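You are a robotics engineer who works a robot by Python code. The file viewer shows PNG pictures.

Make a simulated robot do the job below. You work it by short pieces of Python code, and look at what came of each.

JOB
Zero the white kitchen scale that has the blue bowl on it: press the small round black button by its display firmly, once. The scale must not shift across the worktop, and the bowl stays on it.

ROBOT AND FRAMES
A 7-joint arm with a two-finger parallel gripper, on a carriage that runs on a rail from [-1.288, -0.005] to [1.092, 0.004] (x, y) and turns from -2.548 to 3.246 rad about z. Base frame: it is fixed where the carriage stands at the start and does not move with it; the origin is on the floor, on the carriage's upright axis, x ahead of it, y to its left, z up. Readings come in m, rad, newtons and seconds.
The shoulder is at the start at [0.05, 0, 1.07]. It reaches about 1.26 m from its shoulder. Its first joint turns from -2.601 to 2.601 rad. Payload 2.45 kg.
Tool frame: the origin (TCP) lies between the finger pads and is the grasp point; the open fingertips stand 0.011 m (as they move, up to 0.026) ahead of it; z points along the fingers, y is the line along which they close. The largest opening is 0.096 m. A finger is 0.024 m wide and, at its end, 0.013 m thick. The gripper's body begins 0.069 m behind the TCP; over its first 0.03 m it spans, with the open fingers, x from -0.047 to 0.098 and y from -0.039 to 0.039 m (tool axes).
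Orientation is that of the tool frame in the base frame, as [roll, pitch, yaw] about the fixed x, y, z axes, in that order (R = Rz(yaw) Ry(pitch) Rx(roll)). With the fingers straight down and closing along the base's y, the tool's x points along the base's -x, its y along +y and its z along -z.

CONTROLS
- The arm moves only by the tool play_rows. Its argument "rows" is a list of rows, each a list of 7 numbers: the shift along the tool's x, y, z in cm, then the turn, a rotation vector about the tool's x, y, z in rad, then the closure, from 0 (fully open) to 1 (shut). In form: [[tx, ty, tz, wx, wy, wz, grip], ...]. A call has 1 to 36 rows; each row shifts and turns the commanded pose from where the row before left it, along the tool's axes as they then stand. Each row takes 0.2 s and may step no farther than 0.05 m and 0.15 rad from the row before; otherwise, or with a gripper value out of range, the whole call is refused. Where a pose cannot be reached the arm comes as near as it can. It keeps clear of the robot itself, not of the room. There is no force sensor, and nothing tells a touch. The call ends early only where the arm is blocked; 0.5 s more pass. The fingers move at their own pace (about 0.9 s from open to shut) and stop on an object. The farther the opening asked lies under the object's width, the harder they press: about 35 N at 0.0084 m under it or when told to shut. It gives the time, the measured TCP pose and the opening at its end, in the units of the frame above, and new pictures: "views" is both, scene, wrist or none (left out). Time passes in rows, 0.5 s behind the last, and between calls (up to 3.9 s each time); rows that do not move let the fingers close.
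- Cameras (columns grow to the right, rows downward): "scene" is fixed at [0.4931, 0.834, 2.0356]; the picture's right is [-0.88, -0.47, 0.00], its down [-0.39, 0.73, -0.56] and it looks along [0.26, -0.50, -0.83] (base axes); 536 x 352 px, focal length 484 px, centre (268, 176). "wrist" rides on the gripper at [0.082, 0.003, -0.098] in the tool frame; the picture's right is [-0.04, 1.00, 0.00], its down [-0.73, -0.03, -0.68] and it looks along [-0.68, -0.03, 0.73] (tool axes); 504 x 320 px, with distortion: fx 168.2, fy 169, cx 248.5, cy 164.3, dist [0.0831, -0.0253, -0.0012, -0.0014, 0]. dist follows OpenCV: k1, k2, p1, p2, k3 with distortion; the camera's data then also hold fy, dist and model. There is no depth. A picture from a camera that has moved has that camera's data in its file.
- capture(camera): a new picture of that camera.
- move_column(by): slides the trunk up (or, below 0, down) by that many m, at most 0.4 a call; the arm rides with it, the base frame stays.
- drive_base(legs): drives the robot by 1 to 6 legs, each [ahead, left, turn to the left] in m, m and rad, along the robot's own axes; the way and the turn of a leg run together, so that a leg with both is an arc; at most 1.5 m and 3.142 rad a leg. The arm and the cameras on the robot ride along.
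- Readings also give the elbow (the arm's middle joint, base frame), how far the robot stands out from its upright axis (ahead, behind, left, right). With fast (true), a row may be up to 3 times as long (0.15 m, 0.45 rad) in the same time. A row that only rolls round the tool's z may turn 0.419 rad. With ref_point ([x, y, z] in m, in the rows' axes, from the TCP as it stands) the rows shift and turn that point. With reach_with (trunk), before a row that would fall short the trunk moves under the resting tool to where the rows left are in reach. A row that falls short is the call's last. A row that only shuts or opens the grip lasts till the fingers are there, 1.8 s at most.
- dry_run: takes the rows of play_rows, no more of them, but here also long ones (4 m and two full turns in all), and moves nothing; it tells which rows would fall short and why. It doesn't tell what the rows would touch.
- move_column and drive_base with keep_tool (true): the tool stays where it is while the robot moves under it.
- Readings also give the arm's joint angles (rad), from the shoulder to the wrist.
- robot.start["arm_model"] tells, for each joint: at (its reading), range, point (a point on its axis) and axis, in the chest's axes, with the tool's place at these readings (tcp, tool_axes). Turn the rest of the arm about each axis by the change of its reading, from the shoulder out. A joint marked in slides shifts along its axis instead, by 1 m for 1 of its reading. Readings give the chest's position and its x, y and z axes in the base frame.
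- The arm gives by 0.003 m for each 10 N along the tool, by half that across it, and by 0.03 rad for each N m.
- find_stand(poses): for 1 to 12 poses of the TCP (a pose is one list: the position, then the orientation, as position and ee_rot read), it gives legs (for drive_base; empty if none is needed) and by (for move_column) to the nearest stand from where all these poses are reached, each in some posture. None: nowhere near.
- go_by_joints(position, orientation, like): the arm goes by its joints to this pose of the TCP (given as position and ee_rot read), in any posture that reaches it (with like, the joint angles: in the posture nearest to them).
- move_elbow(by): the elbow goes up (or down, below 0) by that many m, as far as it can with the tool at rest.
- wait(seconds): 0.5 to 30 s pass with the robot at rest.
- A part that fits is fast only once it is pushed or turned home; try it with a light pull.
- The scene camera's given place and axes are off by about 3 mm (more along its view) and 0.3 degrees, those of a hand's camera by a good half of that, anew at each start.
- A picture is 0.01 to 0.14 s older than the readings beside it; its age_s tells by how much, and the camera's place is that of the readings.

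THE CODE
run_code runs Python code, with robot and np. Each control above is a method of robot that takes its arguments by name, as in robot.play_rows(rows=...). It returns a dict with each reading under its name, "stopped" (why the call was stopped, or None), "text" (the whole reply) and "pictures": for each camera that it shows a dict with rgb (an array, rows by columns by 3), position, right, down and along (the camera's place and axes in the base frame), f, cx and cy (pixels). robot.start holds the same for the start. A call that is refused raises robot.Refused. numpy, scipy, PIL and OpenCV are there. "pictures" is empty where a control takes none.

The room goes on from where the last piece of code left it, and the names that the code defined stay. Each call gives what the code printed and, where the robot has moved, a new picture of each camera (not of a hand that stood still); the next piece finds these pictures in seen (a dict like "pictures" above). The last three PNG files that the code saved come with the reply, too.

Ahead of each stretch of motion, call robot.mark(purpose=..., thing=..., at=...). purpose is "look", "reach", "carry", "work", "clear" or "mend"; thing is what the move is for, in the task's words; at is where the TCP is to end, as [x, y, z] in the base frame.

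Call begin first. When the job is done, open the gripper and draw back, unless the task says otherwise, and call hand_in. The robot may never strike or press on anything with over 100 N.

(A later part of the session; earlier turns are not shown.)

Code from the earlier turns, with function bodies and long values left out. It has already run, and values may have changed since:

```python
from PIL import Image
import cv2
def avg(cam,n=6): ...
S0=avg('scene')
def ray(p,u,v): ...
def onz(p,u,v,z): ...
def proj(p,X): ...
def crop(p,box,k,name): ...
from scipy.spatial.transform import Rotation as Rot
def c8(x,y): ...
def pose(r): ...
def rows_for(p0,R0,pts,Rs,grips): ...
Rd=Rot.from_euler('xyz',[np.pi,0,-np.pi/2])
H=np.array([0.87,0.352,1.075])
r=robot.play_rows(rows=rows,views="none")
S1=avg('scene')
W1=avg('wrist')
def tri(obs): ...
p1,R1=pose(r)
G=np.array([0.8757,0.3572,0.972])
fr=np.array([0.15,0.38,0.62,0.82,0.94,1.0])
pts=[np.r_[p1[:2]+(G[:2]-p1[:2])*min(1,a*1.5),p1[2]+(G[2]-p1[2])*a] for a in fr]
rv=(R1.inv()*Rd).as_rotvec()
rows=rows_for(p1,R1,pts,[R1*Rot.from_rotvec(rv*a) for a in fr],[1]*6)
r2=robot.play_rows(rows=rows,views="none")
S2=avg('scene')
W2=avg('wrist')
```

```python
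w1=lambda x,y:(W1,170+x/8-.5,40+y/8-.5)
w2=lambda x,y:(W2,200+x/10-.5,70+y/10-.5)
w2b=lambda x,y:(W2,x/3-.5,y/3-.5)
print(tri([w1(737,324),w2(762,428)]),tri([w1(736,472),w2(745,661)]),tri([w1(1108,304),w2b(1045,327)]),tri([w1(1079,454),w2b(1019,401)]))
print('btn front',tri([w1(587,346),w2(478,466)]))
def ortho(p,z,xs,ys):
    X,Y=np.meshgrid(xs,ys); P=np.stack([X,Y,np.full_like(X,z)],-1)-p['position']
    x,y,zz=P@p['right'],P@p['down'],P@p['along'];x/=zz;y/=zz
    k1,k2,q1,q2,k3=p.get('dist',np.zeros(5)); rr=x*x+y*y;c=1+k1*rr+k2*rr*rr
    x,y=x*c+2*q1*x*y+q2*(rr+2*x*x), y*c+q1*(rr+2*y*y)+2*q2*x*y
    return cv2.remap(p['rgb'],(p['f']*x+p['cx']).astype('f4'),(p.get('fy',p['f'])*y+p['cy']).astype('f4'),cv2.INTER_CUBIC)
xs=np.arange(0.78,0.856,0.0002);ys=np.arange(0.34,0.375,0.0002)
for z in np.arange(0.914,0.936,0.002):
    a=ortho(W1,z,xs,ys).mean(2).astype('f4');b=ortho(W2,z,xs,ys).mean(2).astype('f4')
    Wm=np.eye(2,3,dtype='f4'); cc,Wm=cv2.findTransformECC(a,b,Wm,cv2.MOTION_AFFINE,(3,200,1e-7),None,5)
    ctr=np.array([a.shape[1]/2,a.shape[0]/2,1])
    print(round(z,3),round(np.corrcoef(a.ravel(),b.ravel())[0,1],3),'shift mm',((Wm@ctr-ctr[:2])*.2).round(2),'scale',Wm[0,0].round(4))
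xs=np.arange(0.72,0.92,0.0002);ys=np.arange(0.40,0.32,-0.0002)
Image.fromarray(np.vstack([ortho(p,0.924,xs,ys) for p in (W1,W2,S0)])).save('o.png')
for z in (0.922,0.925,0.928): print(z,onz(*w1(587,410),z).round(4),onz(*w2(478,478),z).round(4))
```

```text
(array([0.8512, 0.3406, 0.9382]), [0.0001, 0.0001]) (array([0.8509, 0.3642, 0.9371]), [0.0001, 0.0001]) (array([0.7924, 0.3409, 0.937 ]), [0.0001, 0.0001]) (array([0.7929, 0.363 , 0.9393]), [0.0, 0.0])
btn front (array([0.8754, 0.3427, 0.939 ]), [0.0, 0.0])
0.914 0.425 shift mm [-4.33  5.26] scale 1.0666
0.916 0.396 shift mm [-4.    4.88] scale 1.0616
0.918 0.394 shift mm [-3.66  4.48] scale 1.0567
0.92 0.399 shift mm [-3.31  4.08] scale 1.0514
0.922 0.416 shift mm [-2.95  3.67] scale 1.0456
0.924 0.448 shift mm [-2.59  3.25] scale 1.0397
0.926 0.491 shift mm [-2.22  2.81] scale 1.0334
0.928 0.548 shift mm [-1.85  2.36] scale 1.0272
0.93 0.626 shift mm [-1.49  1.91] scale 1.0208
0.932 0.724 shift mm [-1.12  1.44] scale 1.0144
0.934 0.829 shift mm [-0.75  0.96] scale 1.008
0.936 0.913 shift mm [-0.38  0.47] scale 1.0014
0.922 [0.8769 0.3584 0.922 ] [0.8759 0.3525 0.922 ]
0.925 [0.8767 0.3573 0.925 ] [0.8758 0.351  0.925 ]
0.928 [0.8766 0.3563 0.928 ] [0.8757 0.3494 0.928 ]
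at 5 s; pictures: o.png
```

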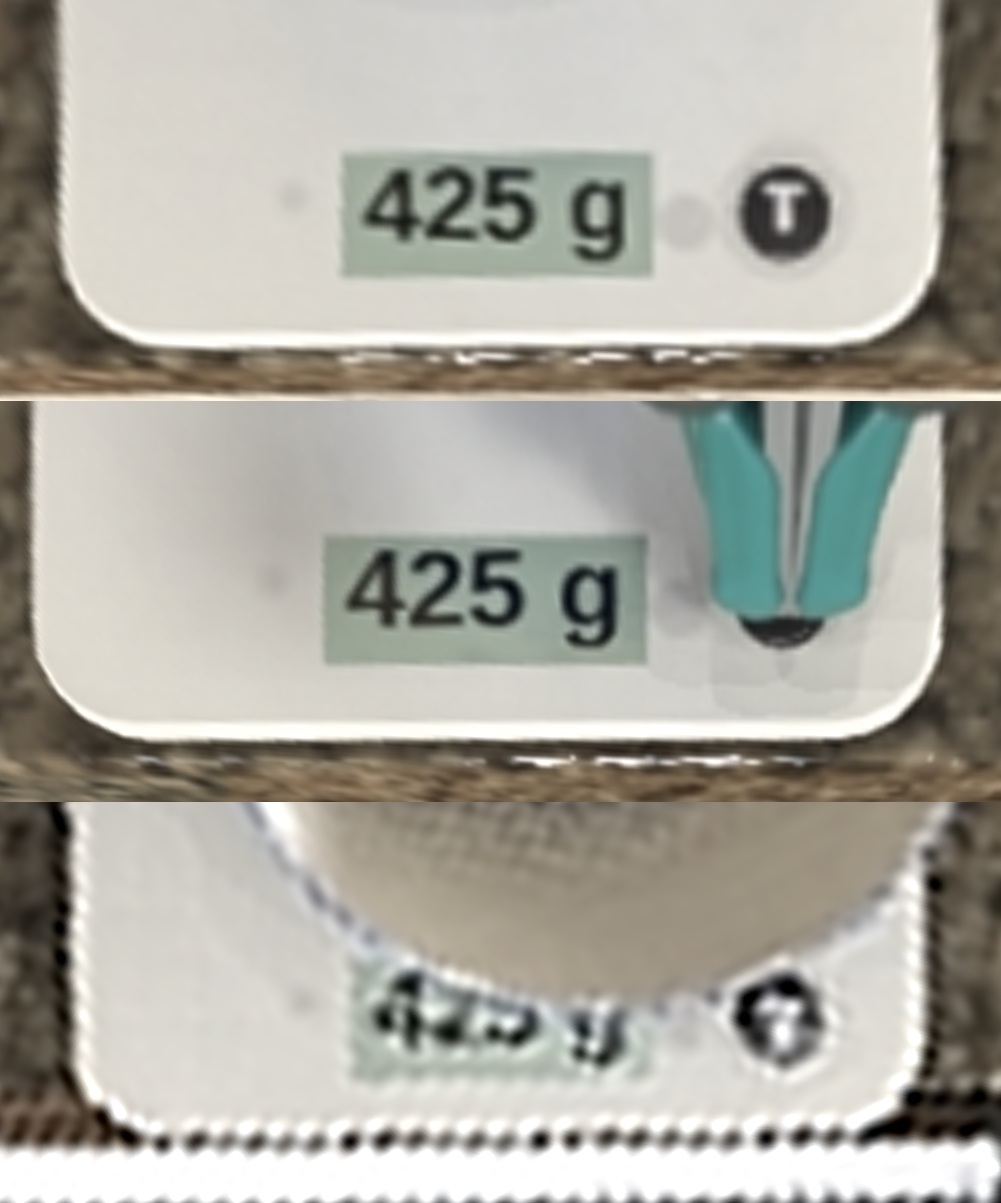

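```python
p2,R2=pose(r2)
B=np.array([0.8745,0.3535])
zs=[0.9725,0.9695,0.9660,0.9630,0.9605,0.9590,0.9590]
pts=[np.r_[B,z] for z in zs]
rows=rows_for(p2,R2,pts,[R2]*len(zs),[1]*len(zs))
print(np.round(rows,2))
robot.mark(purpose="work",thing="press the small round black button of the white kitchen scale",at=pts[-1].tolist())
r3=robot.play_rows(rows=rows,views="wrist")
print(r3['text'])
W3=r3['pictures']['wrist']
crop(W3,(190,70,440,260),5,'crop.png')
```

```text
[[ 0.32  0.07  0.13  0.    0.    0.    1.  ]
 [-0.    0.    0.3   0.    0.    0.    1.  ]
 [-0.    0.    0.35  0.    0.    0.    1.  ]
 [-0.    0.    0.3   0.    0.    0.    1.  ]
 [-0.    0.    0.25  0.    0.    0.    1.  ]
 [-0.    0.    0.15  0.    0.    0.    1.  ]
 [ 0.    0.    0.    0.    0.    0.    1.  ]]
clock: 6.9
position: [0.8737, 0.3539, 0.9583]
ee_rot: [3.14, 0.004, -1.57]
finger_gap: 0.0
joint angles: [-0.405, 1.688, 0.243, 0.202, 0.005, -1.689, -1.166]
elbow: [0.7843, 0.3133, 1.1642]
joints allow a turn about the tool's z of: [4.014, -1.745]
trunk travel left (down, up): [-0.575, 0.135]
robot x, y, heading: [0.0014, -0.0029, 0.004]
stands out: [1.302, 1.499, 0.402, 0.219]
chest position: [-0.001, -0.0002, 1.0695]
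chest axes: [[1.0, 0.0, 0.0001], [0.0, 1.0, 0.0001], [-0.0001, -0.0001, 1.0]]
at 7 s; pictures: scene, wrist, crop.png
```

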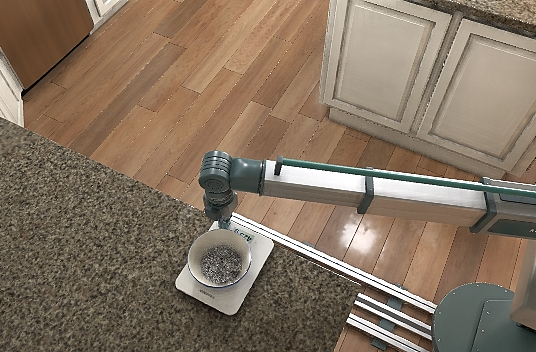

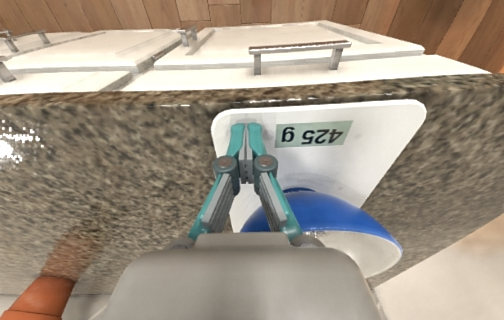

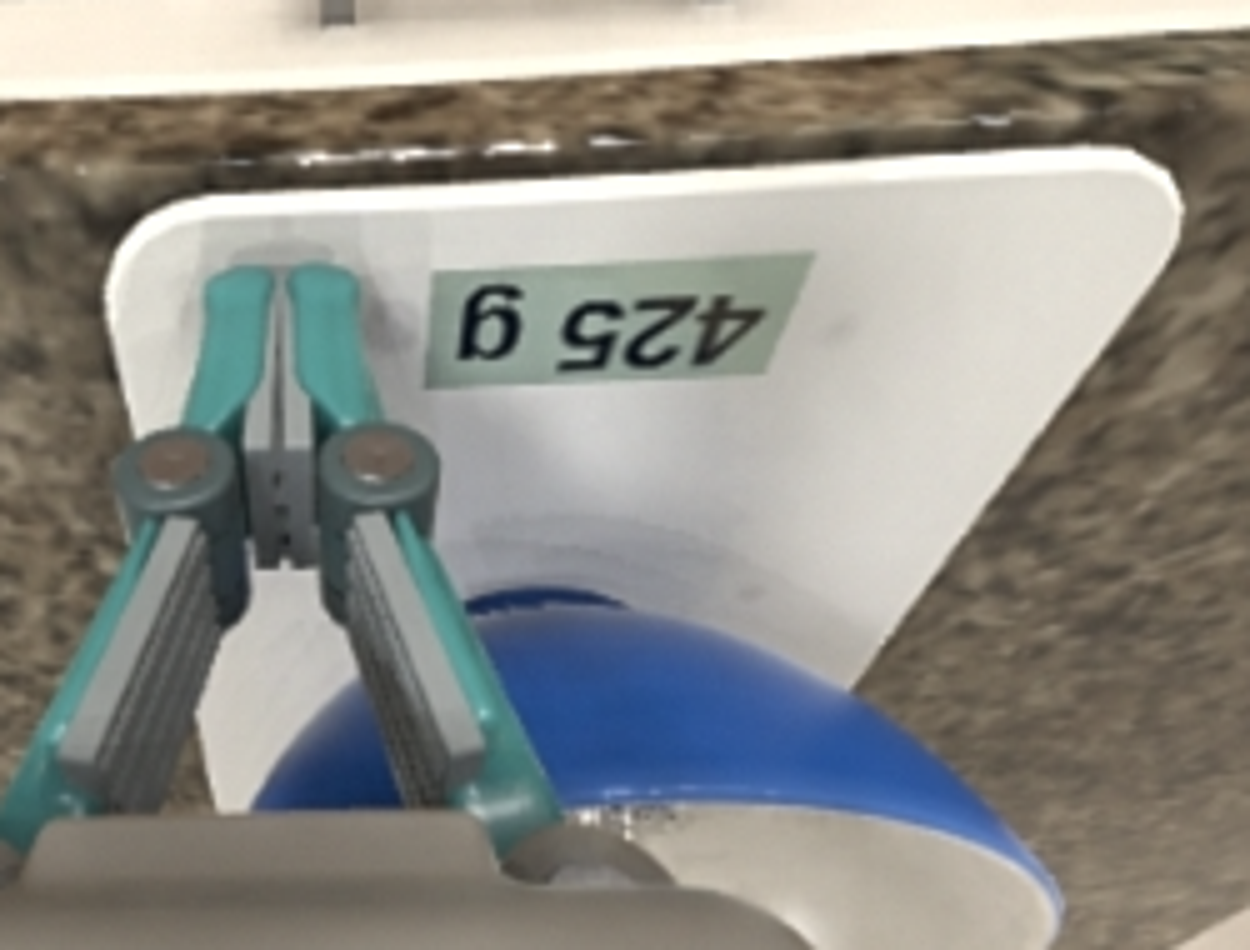

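```python
W3=avg('wrist'); S3=avg('scene')
print({k:v for k,v in W3.items() if k!='rgb'}); print({k:v for k,v in W2.items() if k!='rgb'})
xs=np.arange(0.785,0.856,0.0002);ys=np.arange(0.336,0.372,0.0002)
def cmp(A,Bp,z):
    a=ortho(A,z,xs,ys).mean(2).astype('f4');b=ortho(Bp,z,xs,ys).mean(2).astype('f4')
    Wm=np.eye(2,3,dtype='f4'); cc,Wm=cv2.findTransformECC(a,b,Wm,cv2.MOTION_AFFINE,(3,200,1e-7),None,5)
    ctr=np.array([a.shape[1]/2,a.shape[0]/2,1])
    return 'shift mm',((Wm@ctr-ctr[:2])*.2).round(2),'scale',Wm[0,0].round(4),Wm[1,1].round(4)
for z in (0.928,0.932,0.935,0.938,0.941):
    print(z,cmp(W1,W2,z),cmp(W1,W3,z),cmp(W2,W3,z))
xs2=np.arange(0.72,0.92,0.0002);ys2=np.arange(0.40,0.32,-0.0002)
Image.fromarray(np.vstack([ortho(p,0.936,xs2,ys2) for p in (W1,W2,W3)])).save('o.png')
crop(W3,(200,90,320,190),10,'crop.png');crop(S3,(200,190,250,245),18,'s.png')
```

```text
{'position': array([0.8719, 0.27  , 1.057 ]), 'right': array([-0.9992,  0.0388,  0.0047]), 'down': array([0.0317, 0.7313, 0.6814]), 'along': array([ 0.0229,  0.681 , -0.732 ]), 'f': 168.2, 'cx': 248.5, 'cy': 164.3, 'fy': 169.0, 'dist': array([ 0.0831, -0.0253, -0.0012, -0.0014,  0.    ]), 'model': 'radial', 'age_s': 0.04}
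{'position': array([0.8712, 0.2745, 1.0729]), 'right': array([-0.9992,  0.0388, -0.0037]), 'down': array([0.0259, 0.7331, 0.6797]), 'along': array([ 0.0291,  0.679 , -0.7335]), 'f': 168.2, 'cx': 248.5, 'cy': 164.3, 'fy': 169.0, 'dist': array([ 0.0831, -0.0253, -0.0012, -0.0014,  0.    ]), 'model': 'radial', 'age_s': 0.038}
0.928 ('shift mm', array([-1.79,  2.27]), 'scale', np.float32(1.0288), np.float32(1.0248)) ('shift mm', array([-1.04,  0.83]), 'scale', np.float32(1.0288), np.float32(1.0188)) ('shift mm', array([ 0.75, -1.42]), 'scale', np.float32(0.9999), np.float32(0.9948))
0.932 ('shift mm', array([-1.06,  1.41]), 'scale', np.float32(1.0158), np.float32(1.0083)) ('shift mm', array([-0.14, -0.42]), 'scale', np.float32(1.0129), np.float32(0.9995)) ('shift mm', array([ 0.93, -1.81]), 'scale', np.float32(0.9963), np.float32(0.9905))
0.935 ('shift mm', array([-0.51,  0.74]), 'scale', np.float32(1.0059), np.float32(0.9959)) ('shift mm', array([ 0.55, -1.39]), 'scale', np.float32(1.0009), np.float32(0.9855)) ('shift mm', array([ 1.07, -2.11]), 'scale', np.float32(0.9935), np.float32(0.9872))
0.938 ('shift mm', array([0.04, 0.04]), 'scale', np.float32(0.996), np.float32(0.9842)) ('shift mm', array([ 1.25, -2.4 ]), 'scale', np.float32(0.9883), np.float32(0.9709)) ('shift mm', array([ 1.22, -2.43]), 'scale', np.float32(0.9905), np.float32(0.9839))
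0.941 ('shift mm', array([ 0.6 , -0.69]), 'scale', np.float32(0.9861), np.float32(0.9727)) ('shift mm', array([ 1.96, -3.43]), 'scale', np.float32(0.9753), np.float32(0.9563)) ('shift mm', array([ 1.36, -2.76]), 'scale', np.float32(0.9867), np.float32(0.9784))
at 7 s; pictures: o.png, crop.png, s.png
```

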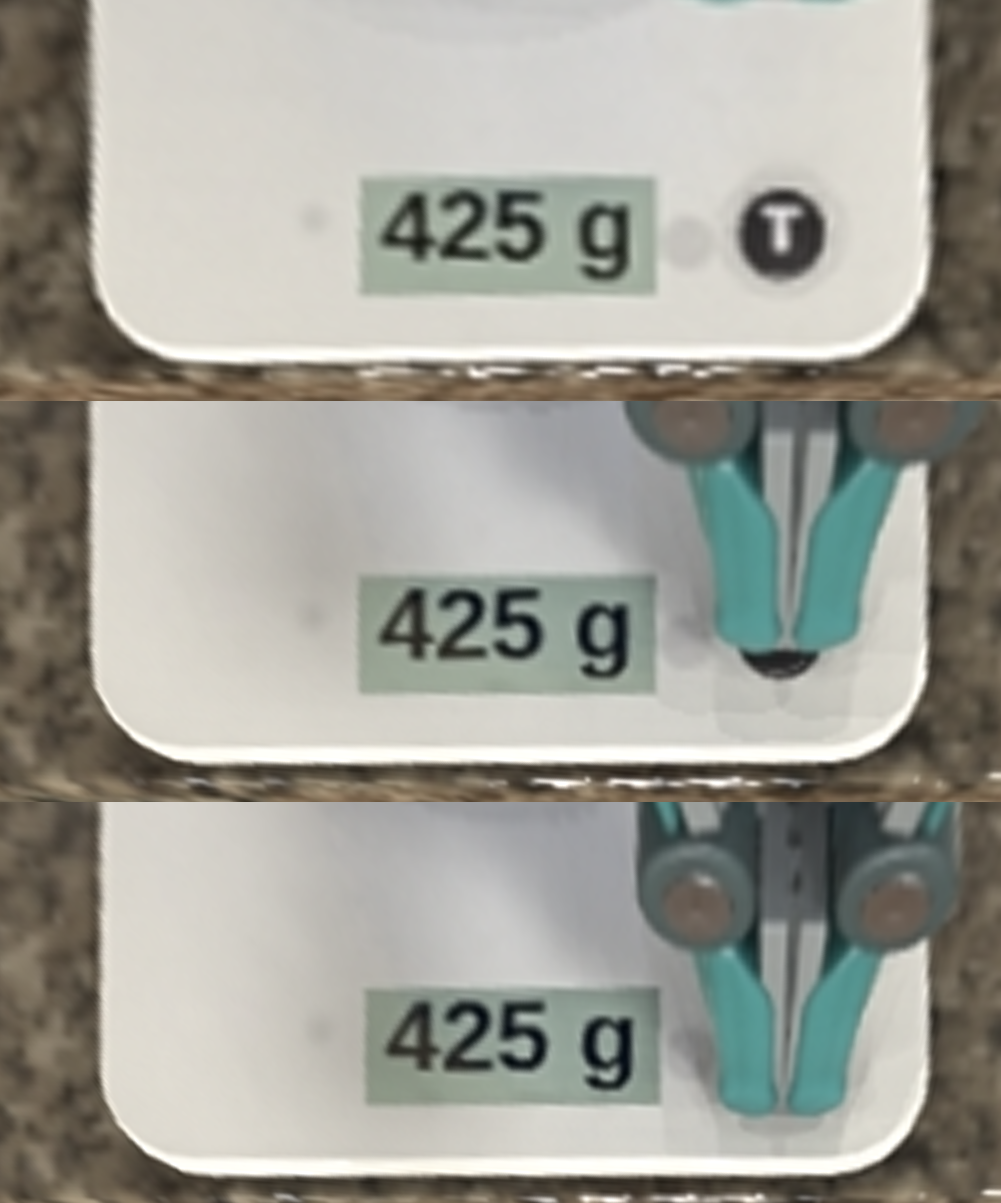

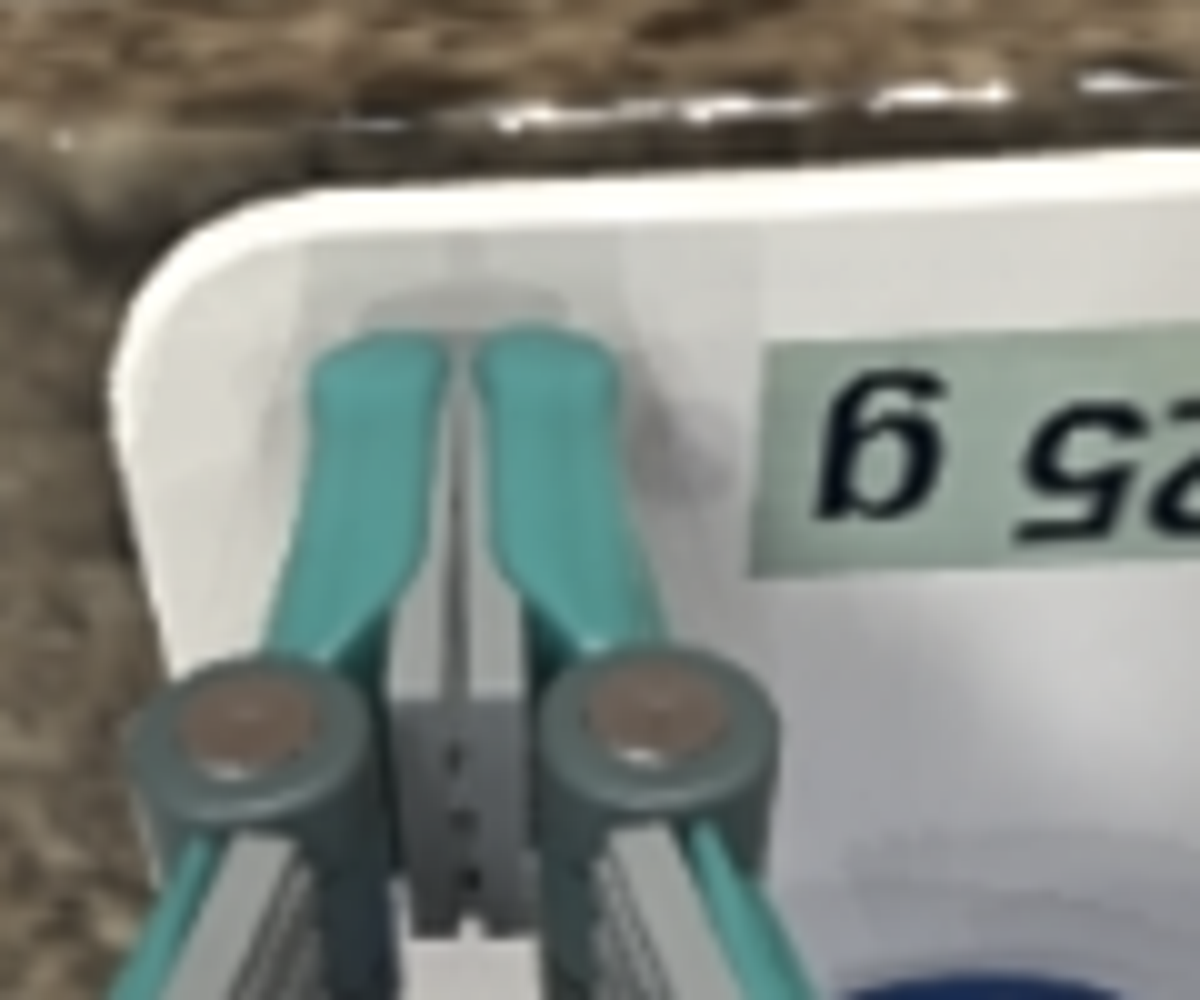

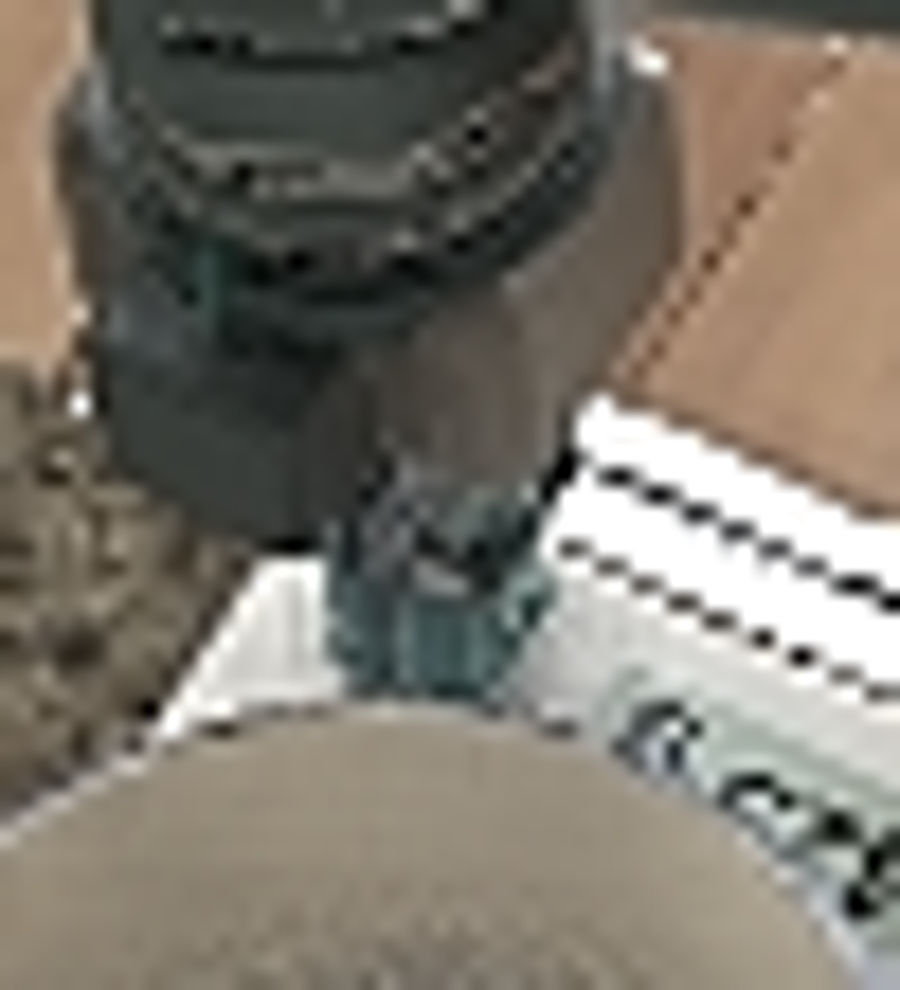

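```python
robot.mark(purpose="work",thing="press the small round black button of the white kitchen scale",at=[0.8745,0.3535,0.954])
r4=robot.play_rows(rows=[[0,0,0.25,0,0,0,1],[0,0,0.25,0,0,0,1]],views="wrist")
print(r4['text'])
W4=avg('wrist',2)
for z in (0.932,0.936): print(z,cmp(W3,W4,z))
crop(W4,(190,70,440,260),5,'crop.png')
```

```text
clock: 7.4
position: [0.875, 0.3537, 0.9592]
ee_rot: [-3.141, 0.006, -1.57]
finger_gap: 0.0
joint angles: [-0.405, 1.686, 0.243, 0.202, 0.005, -1.686, -1.168]
elbow: [0.787, 0.3146, 1.1626]
joints allow a turn about the tool's z of: [4.014, -1.745]
trunk travel left (down, up): [-0.575, 0.135]
robot x, y, heading: [0.0014, -0.0029, 0.004]
stands out: [1.302, 1.499, 0.402, 0.218]
chest position: [-0.0013, -0.0007, 1.0693]
chest axes: [[1.0, 0.0, 0.0006], [0.0, 1.0, 0.0002], [-0.0006, -0.0002, 1.0]]
0.932 ('shift mm', array([-1.54,  2.1 ]), 'scale', np.float32(1.01), np.float32(1.0152))
0.936 ('shift mm', array([-1.56,  2.12]), 'scale', np.float32(1.0102), np.float32(1.0155))
at 7 s; pictures: scene, wrist, crop.png
```

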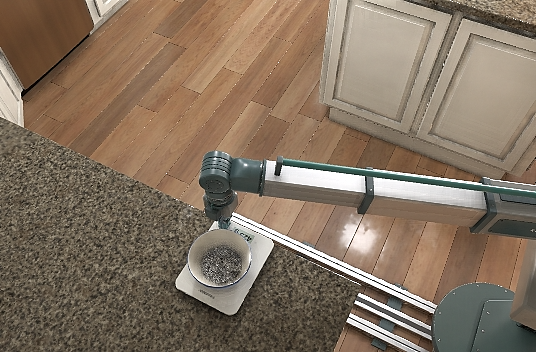

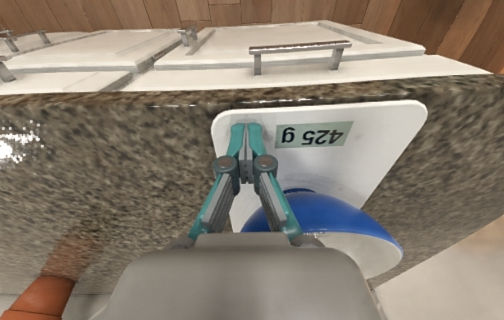

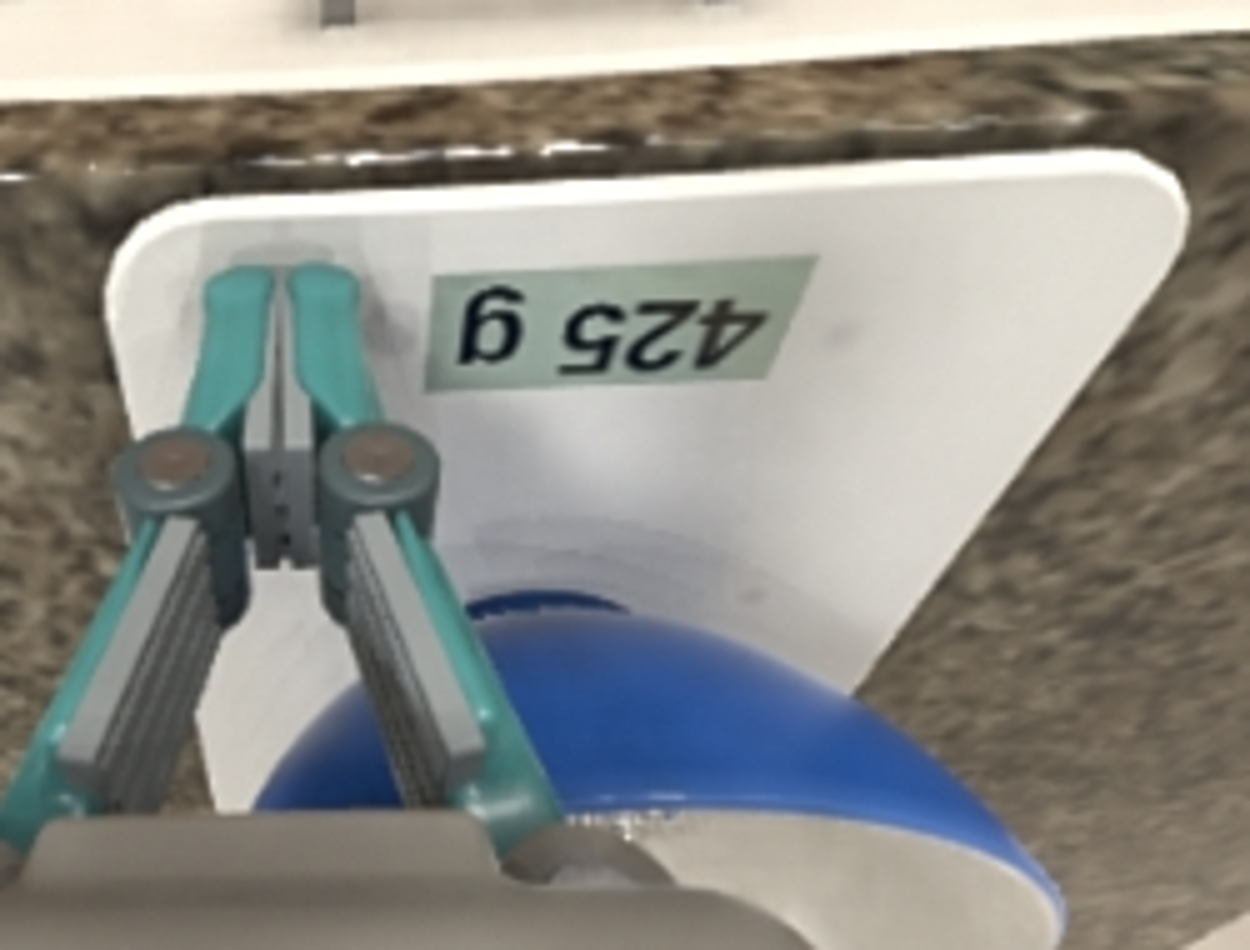

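```python
W4=avg('wrist',6)
W4s=dict(W3); W4s['rgb']=W4['rgb']
print('same pose assumed',cmp(W3,W4s,0.934))
# rigid fit of each wrist picture against the scale's top (W2 as template)
from scipy.optimize import least_squares
def fit(ref,p,z=0.935):
    xs=np.arange(0.735,0.856,0.0005);ys=np.arange(0.328,0.372,0.0005)
    a=cv2.GaussianBlur(ortho(ref,z,xs,ys).mean(2),(0,0),1.5); a=a-cv2.GaussianBlur(a,(0,0),10)
    def res(d):
        q=dict(p); q['position']=p['position']+d[:3]*1e-3; q['rgb']=p['rgb'].astype('f4')
        b=cv2.GaussianBlur(ortho(q,z,xs,ys).mean(2),(0,0),1.5); b=b-cv2.GaussianBlur(b,(0,0),10)
        return (a-b).ravel()
    s=least_squares(res,np.ones(3)*.5,jac=lambda d:np.array([(res(d+e*.2)-res(d-e*.2))/.4 for e in np.eye(3)]).T); return s.x.round(2)
for n_,p in (('W1',W1),('W3',W3),('W4',W4)): print(n_,p['position'],fit(W2,p))
print(fit(W3,W4s))
crop(W4,(200,90,360,190),8,'crop.png')
print(robot.capture(camera='wrist')['text'])
```

```text
same pose assumed ('shift mm', array([-0.41,  0.72]), 'scale', np.float32(1.0079), np.float32(1.0112))
W1 [0.8645 0.2699 1.1733] [-0.24  0.06  0.87]
W3 [0.8719 0.27   1.057 ] [-0.74  1.63  0.9 ]
W4 [0.8705 0.271  1.0575] [ 0.28  0.42 -0.36]
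[-0.05  0.07 -1.12]
taken
at 7 s; pictures: crop.png
```

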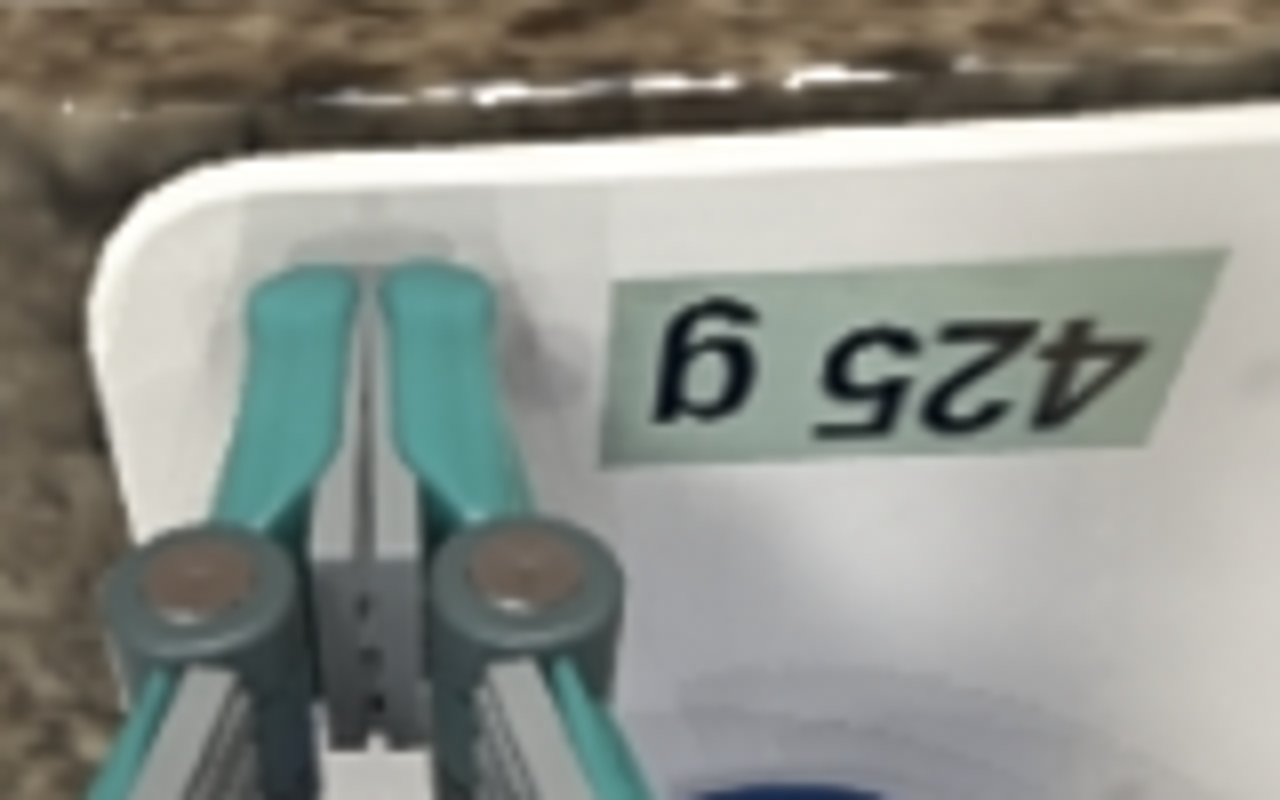

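```python
r5=robot.play_rows(rows=[[0,0,0.3,0,0,0,1]],views="none")
print(r5['text'])
W5=avg('wrist',6)
W5s=dict(W3); W5s['rgb']=W5['rgb']
print(fit(W3,W5s))
crop(W5,(190,70,440,260),5,'crop.png')
```

```text
clock: 7.8
position: [0.8749, 0.3537, 0.959]
ee_rot: [3.141, 0.007, -1.568]
finger_gap: 0.0
joint angles: [-0.403, 1.686, 0.243, 0.202, 0.007, -1.684, -1.168]
elbow: [0.7842, 0.3148, 1.1654]
joints allow a turn about the tool's z of: [4.014, -1.745]
trunk travel left (down, up): [-0.575, 0.135]
robot x, y, heading: [0.0014, -0.0029, 0.004]
stands out: [1.302, 1.499, 0.402, 0.219]
chest position: [-0.0017, -0.0009, 1.0693]
chest axes: [[1.0, 0.0, 0.001], [0.0, 1.0, 0.0004], [-0.001, -0.0004, 1.0]]
[-0.08  0.12 -1.4 ]
at 8 s; pictures: scene, wrist, crop.png
```

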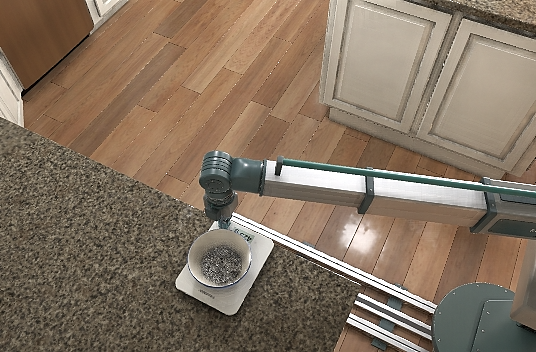

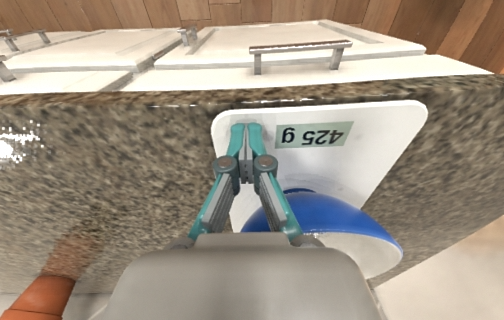

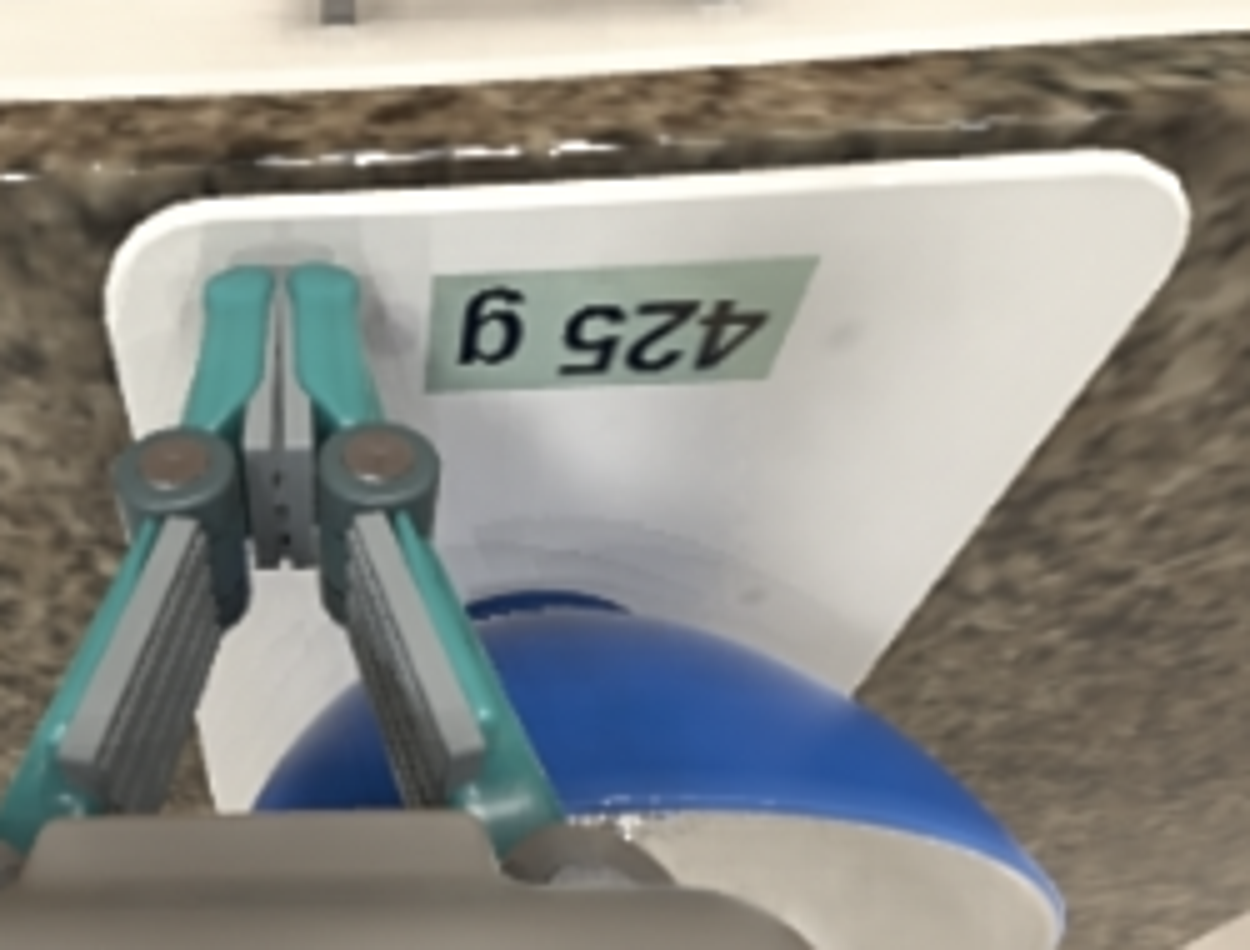

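```python
robot.mark(purpose="clear",thing="the small round black button of the white kitchen scale",at=[0.8745,0.3535,1.005])
r6=robot.play_rows(rows=[[0,0,-d,0,0,0,1] for d in (0.6,1.0,1.6,1.4,0.8)],views="none")
print(r6['text'])
W6=avg('wrist',3)
crop(W6,(190,60,440,250),5,'crop.png')
```

```text
clock: 9.3
position: [0.8761, 0.3544, 1.0035]
ee_rot: [3.136, 0.004, -1.57]
finger_gap: 0.0
joint angles: [-0.405, 1.737, 0.246, 0.206, 0.005, -1.738, -1.166]
elbow: [0.7849, 0.3169, 1.2028]
joints allow a turn about the tool's z of: [4.014, -1.745]
trunk travel left (down, up): [-0.575, 0.135]
robot x, y, heading: [0.0014, -0.0029, 0.004]
stands out: [1.302, 1.499, 0.403, 0.219]
chest position: [-0.0007, 0.0006, 1.0698]
chest axes: [[1.0, 0.0, 0.0], [0.0, 1.0, 0.0], [0.0, 0.0, 1.0]]
at 9 s; pictures: scene, wrist, crop.png
```

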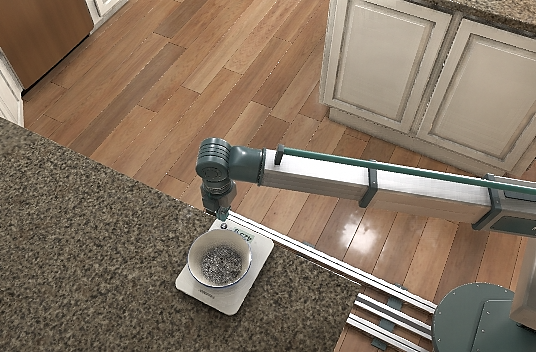

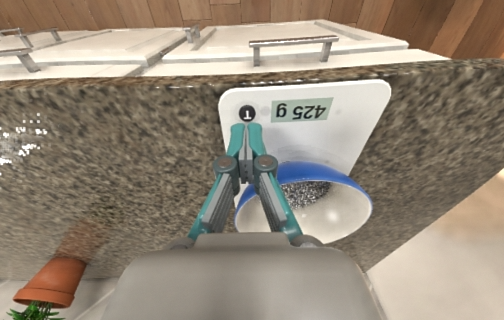

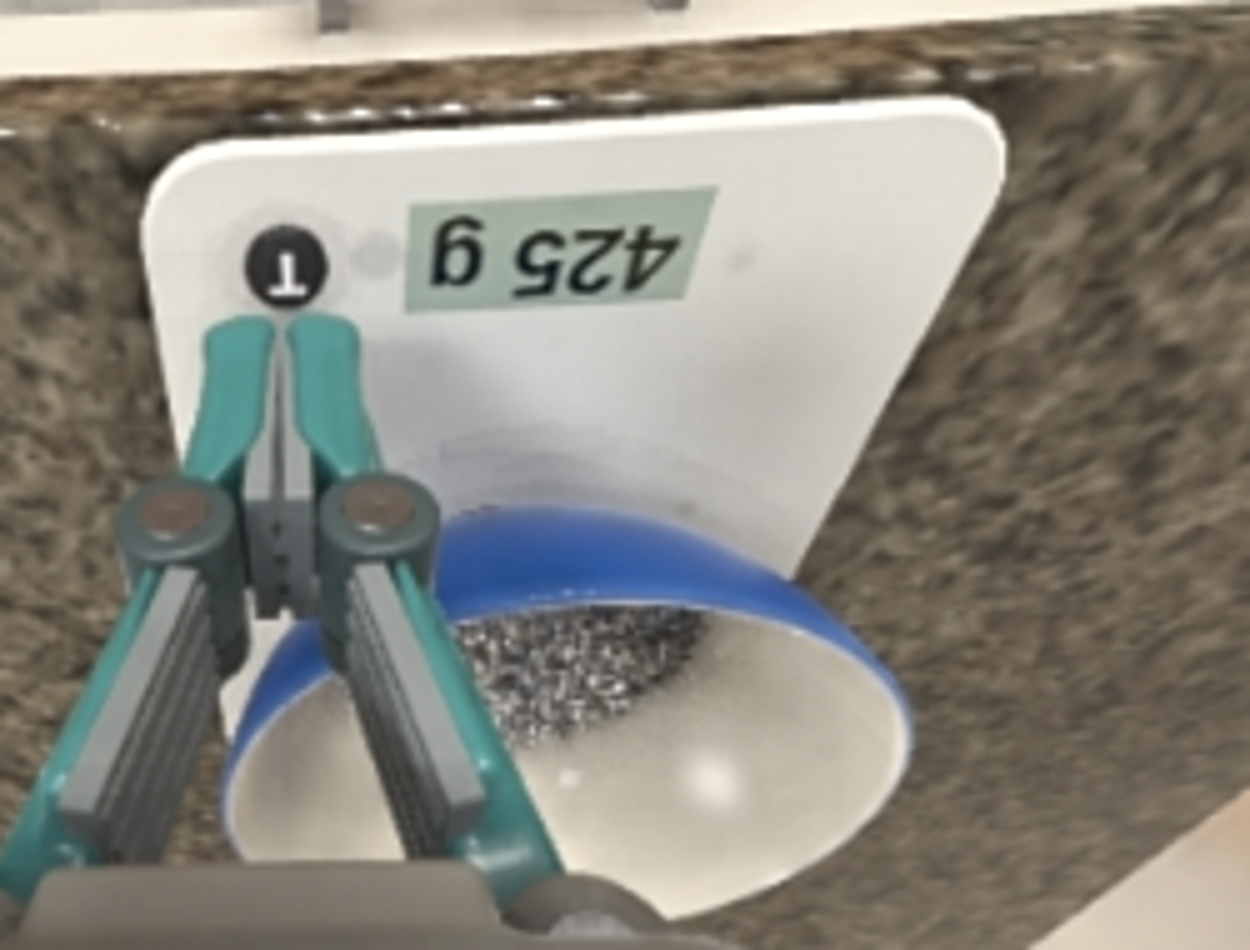

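```python
r7=robot.wait(seconds=3)
W7=avg('wrist',8)
crop(W7,(215,85,345,145),10,'crop.png')
print(r7['clock'],r7['position'])
```

```text
12.3 [0.8761, 0.3544, 1.0036]
at 12 s; pictures: scene, wrist, crop.png
```

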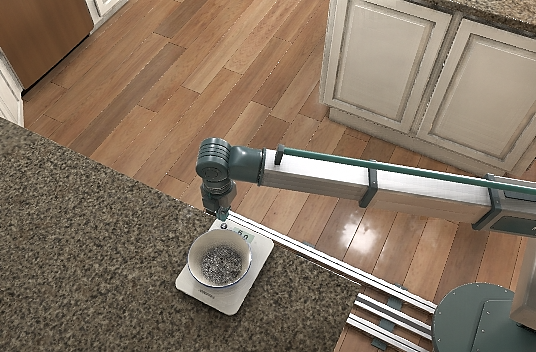

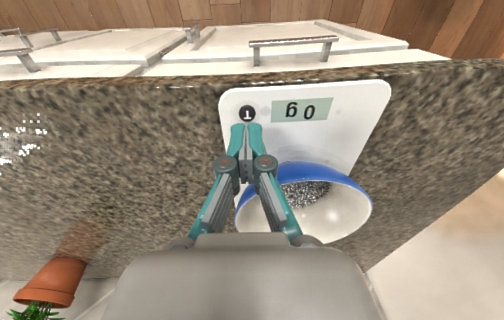

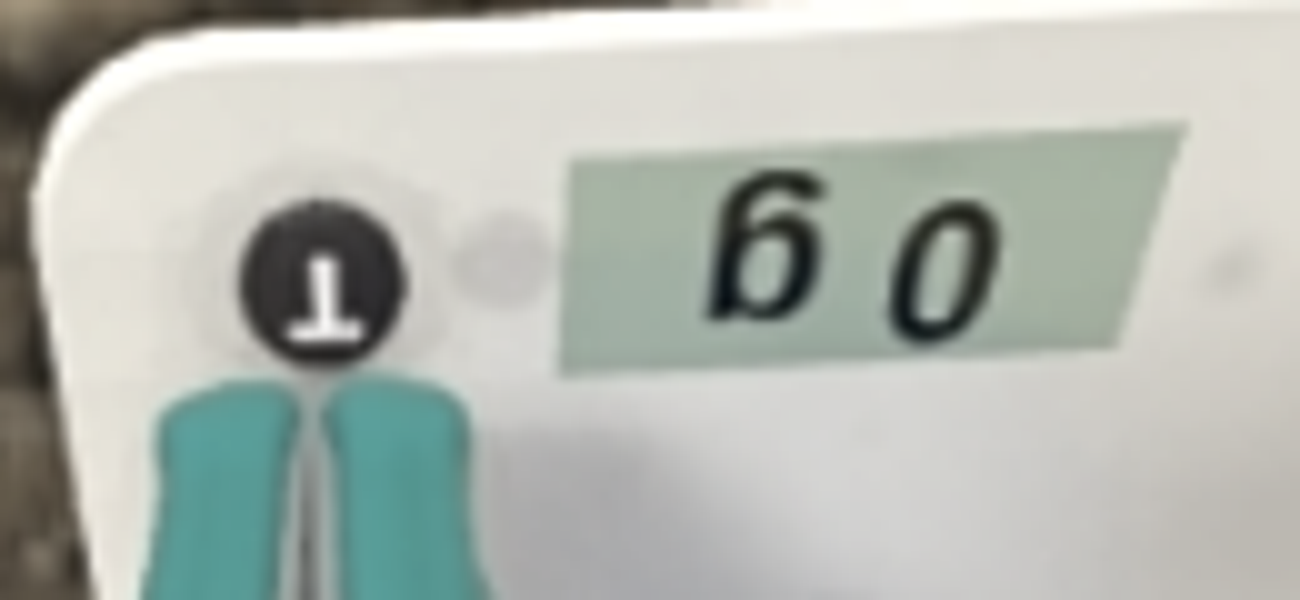

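```python
p7,R7=pose(r7)
E=np.array([0.876,0.265,1.125])
fr=np.array([0.08,0.22,0.40,0.58,0.75,0.89,0.97,1.0])
pts=[p7+(E-p7)*a for a in fr]
rows=rows_for(p7,R7,pts,[R7]*8,[1,0.9,0.7,0.45,0.2,0,0,0])
robot.mark(purpose="clear",thing="the white kitchen scale with the blue bowl",at=E.tolist())
r8=robot.play_rows(rows=rows,views="none")
print(r8['text'])
S8=avg('scene');W8=avg('wrist',3)
a=S0['rgb'][235:320,170:280].mean(2).astype('f4');b=S8['rgb'][235:320,170:280].mean(2).astype('f4')
m=np.zeros(a.shape,'u1');m[(cv2.dilate((a>170).astype('u1'),np.ones((5,5),'u1')))>0]=1
print(cv2.findTransformECC(a,b,np.eye(2,3,dtype='f4'),cv2.MOTION_EUCLIDEAN,(3,200,1e-7),m,3))
Image.fromarray(np.hstack([S0['rgb'][205:325,165:285],S8['rgb'][205:325,165:285]])).resize((1440,720),Image.BICUBIC).save('s.png')
crop(W8,(190,90,350,230),6,'crop.png')
```

```text
clock: 14.3
position: [0.875, 0.2638, 1.1261]
ee_rot: [3.14, 0.008, -1.569]
finger_gap: 0.0961
joint angles: [-0.309, 1.876, 0.243, 0.204, 0.007, -1.874, -1.262]
elbow: [0.7863, 0.2323, 1.3156]
joints allow a turn about the tool's z of: [4.189, -1.745]
trunk travel left (down, up): [-0.575, 0.135]
robot x, y, heading: [0.0014, -0.0029, 0.004]
stands out: [1.302, 1.499, 0.311, 0.218]
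chest position: [-0.0007, 0.0005, 1.0698]
chest axes: [[1.0, 0.0, 0.0], [0.0, 1.0, 0.0001], [0.0, -0.0001, 1.0]]
(0.9160261458885344, array([[ 0.99999714, -0.00238253,  0.10605727],
       [ 0.00238253,  0.99999714,  0.08638383]], dtype=float32))
at 14 s; pictures: scene, wrist, s.png, crop.png
```

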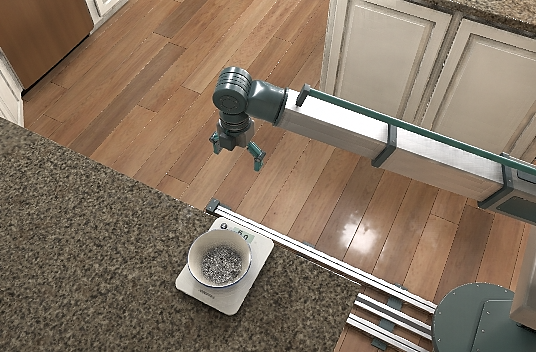

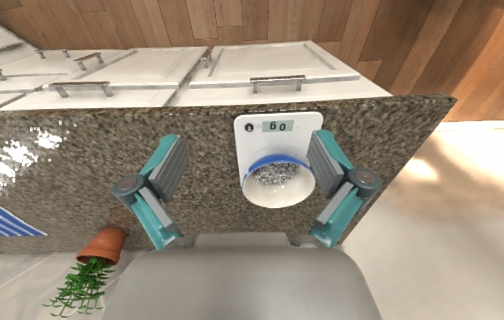

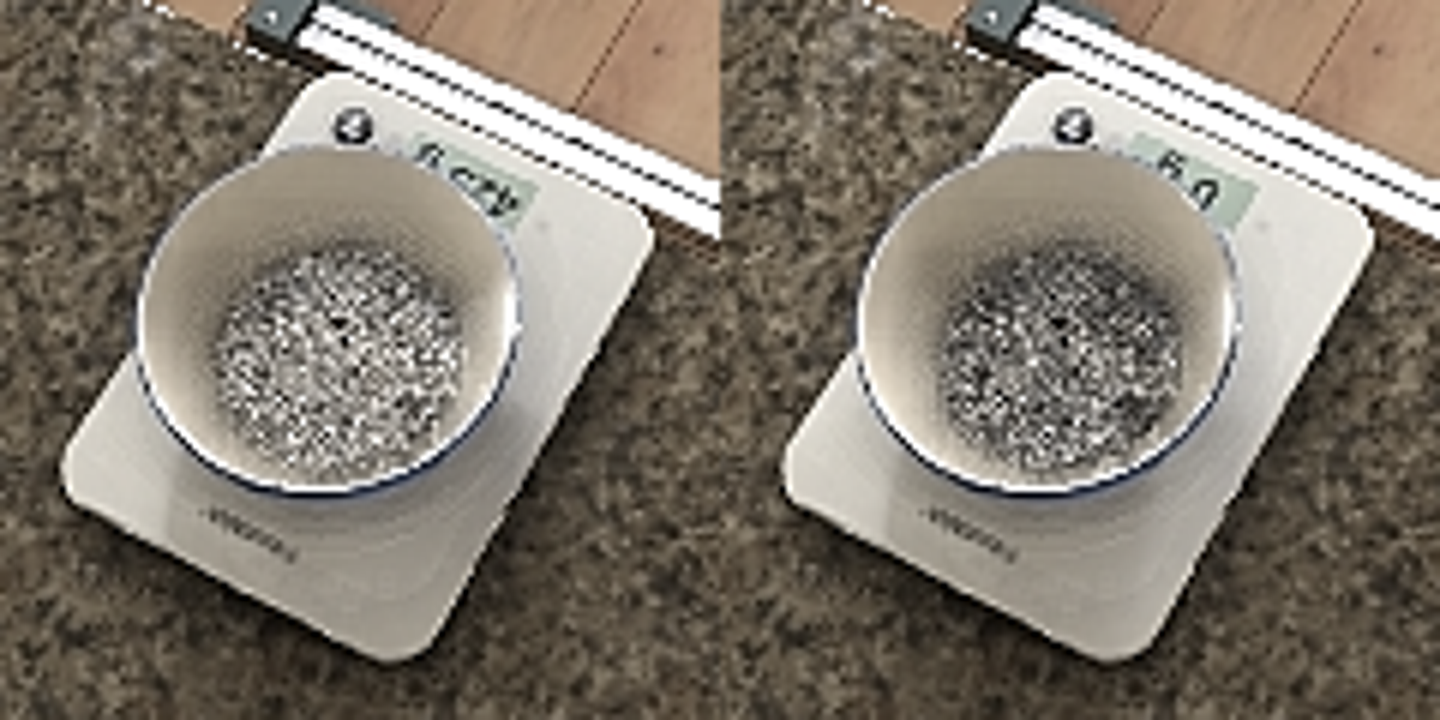

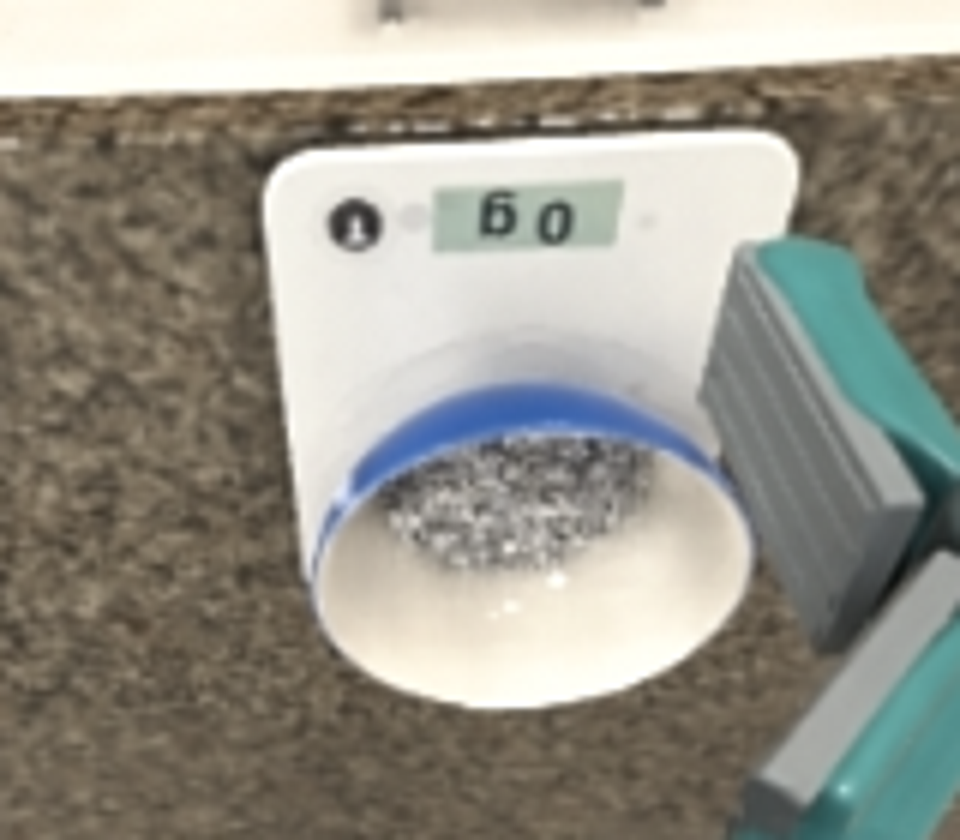

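Request:
hand_in()

```text
Handed in.
```

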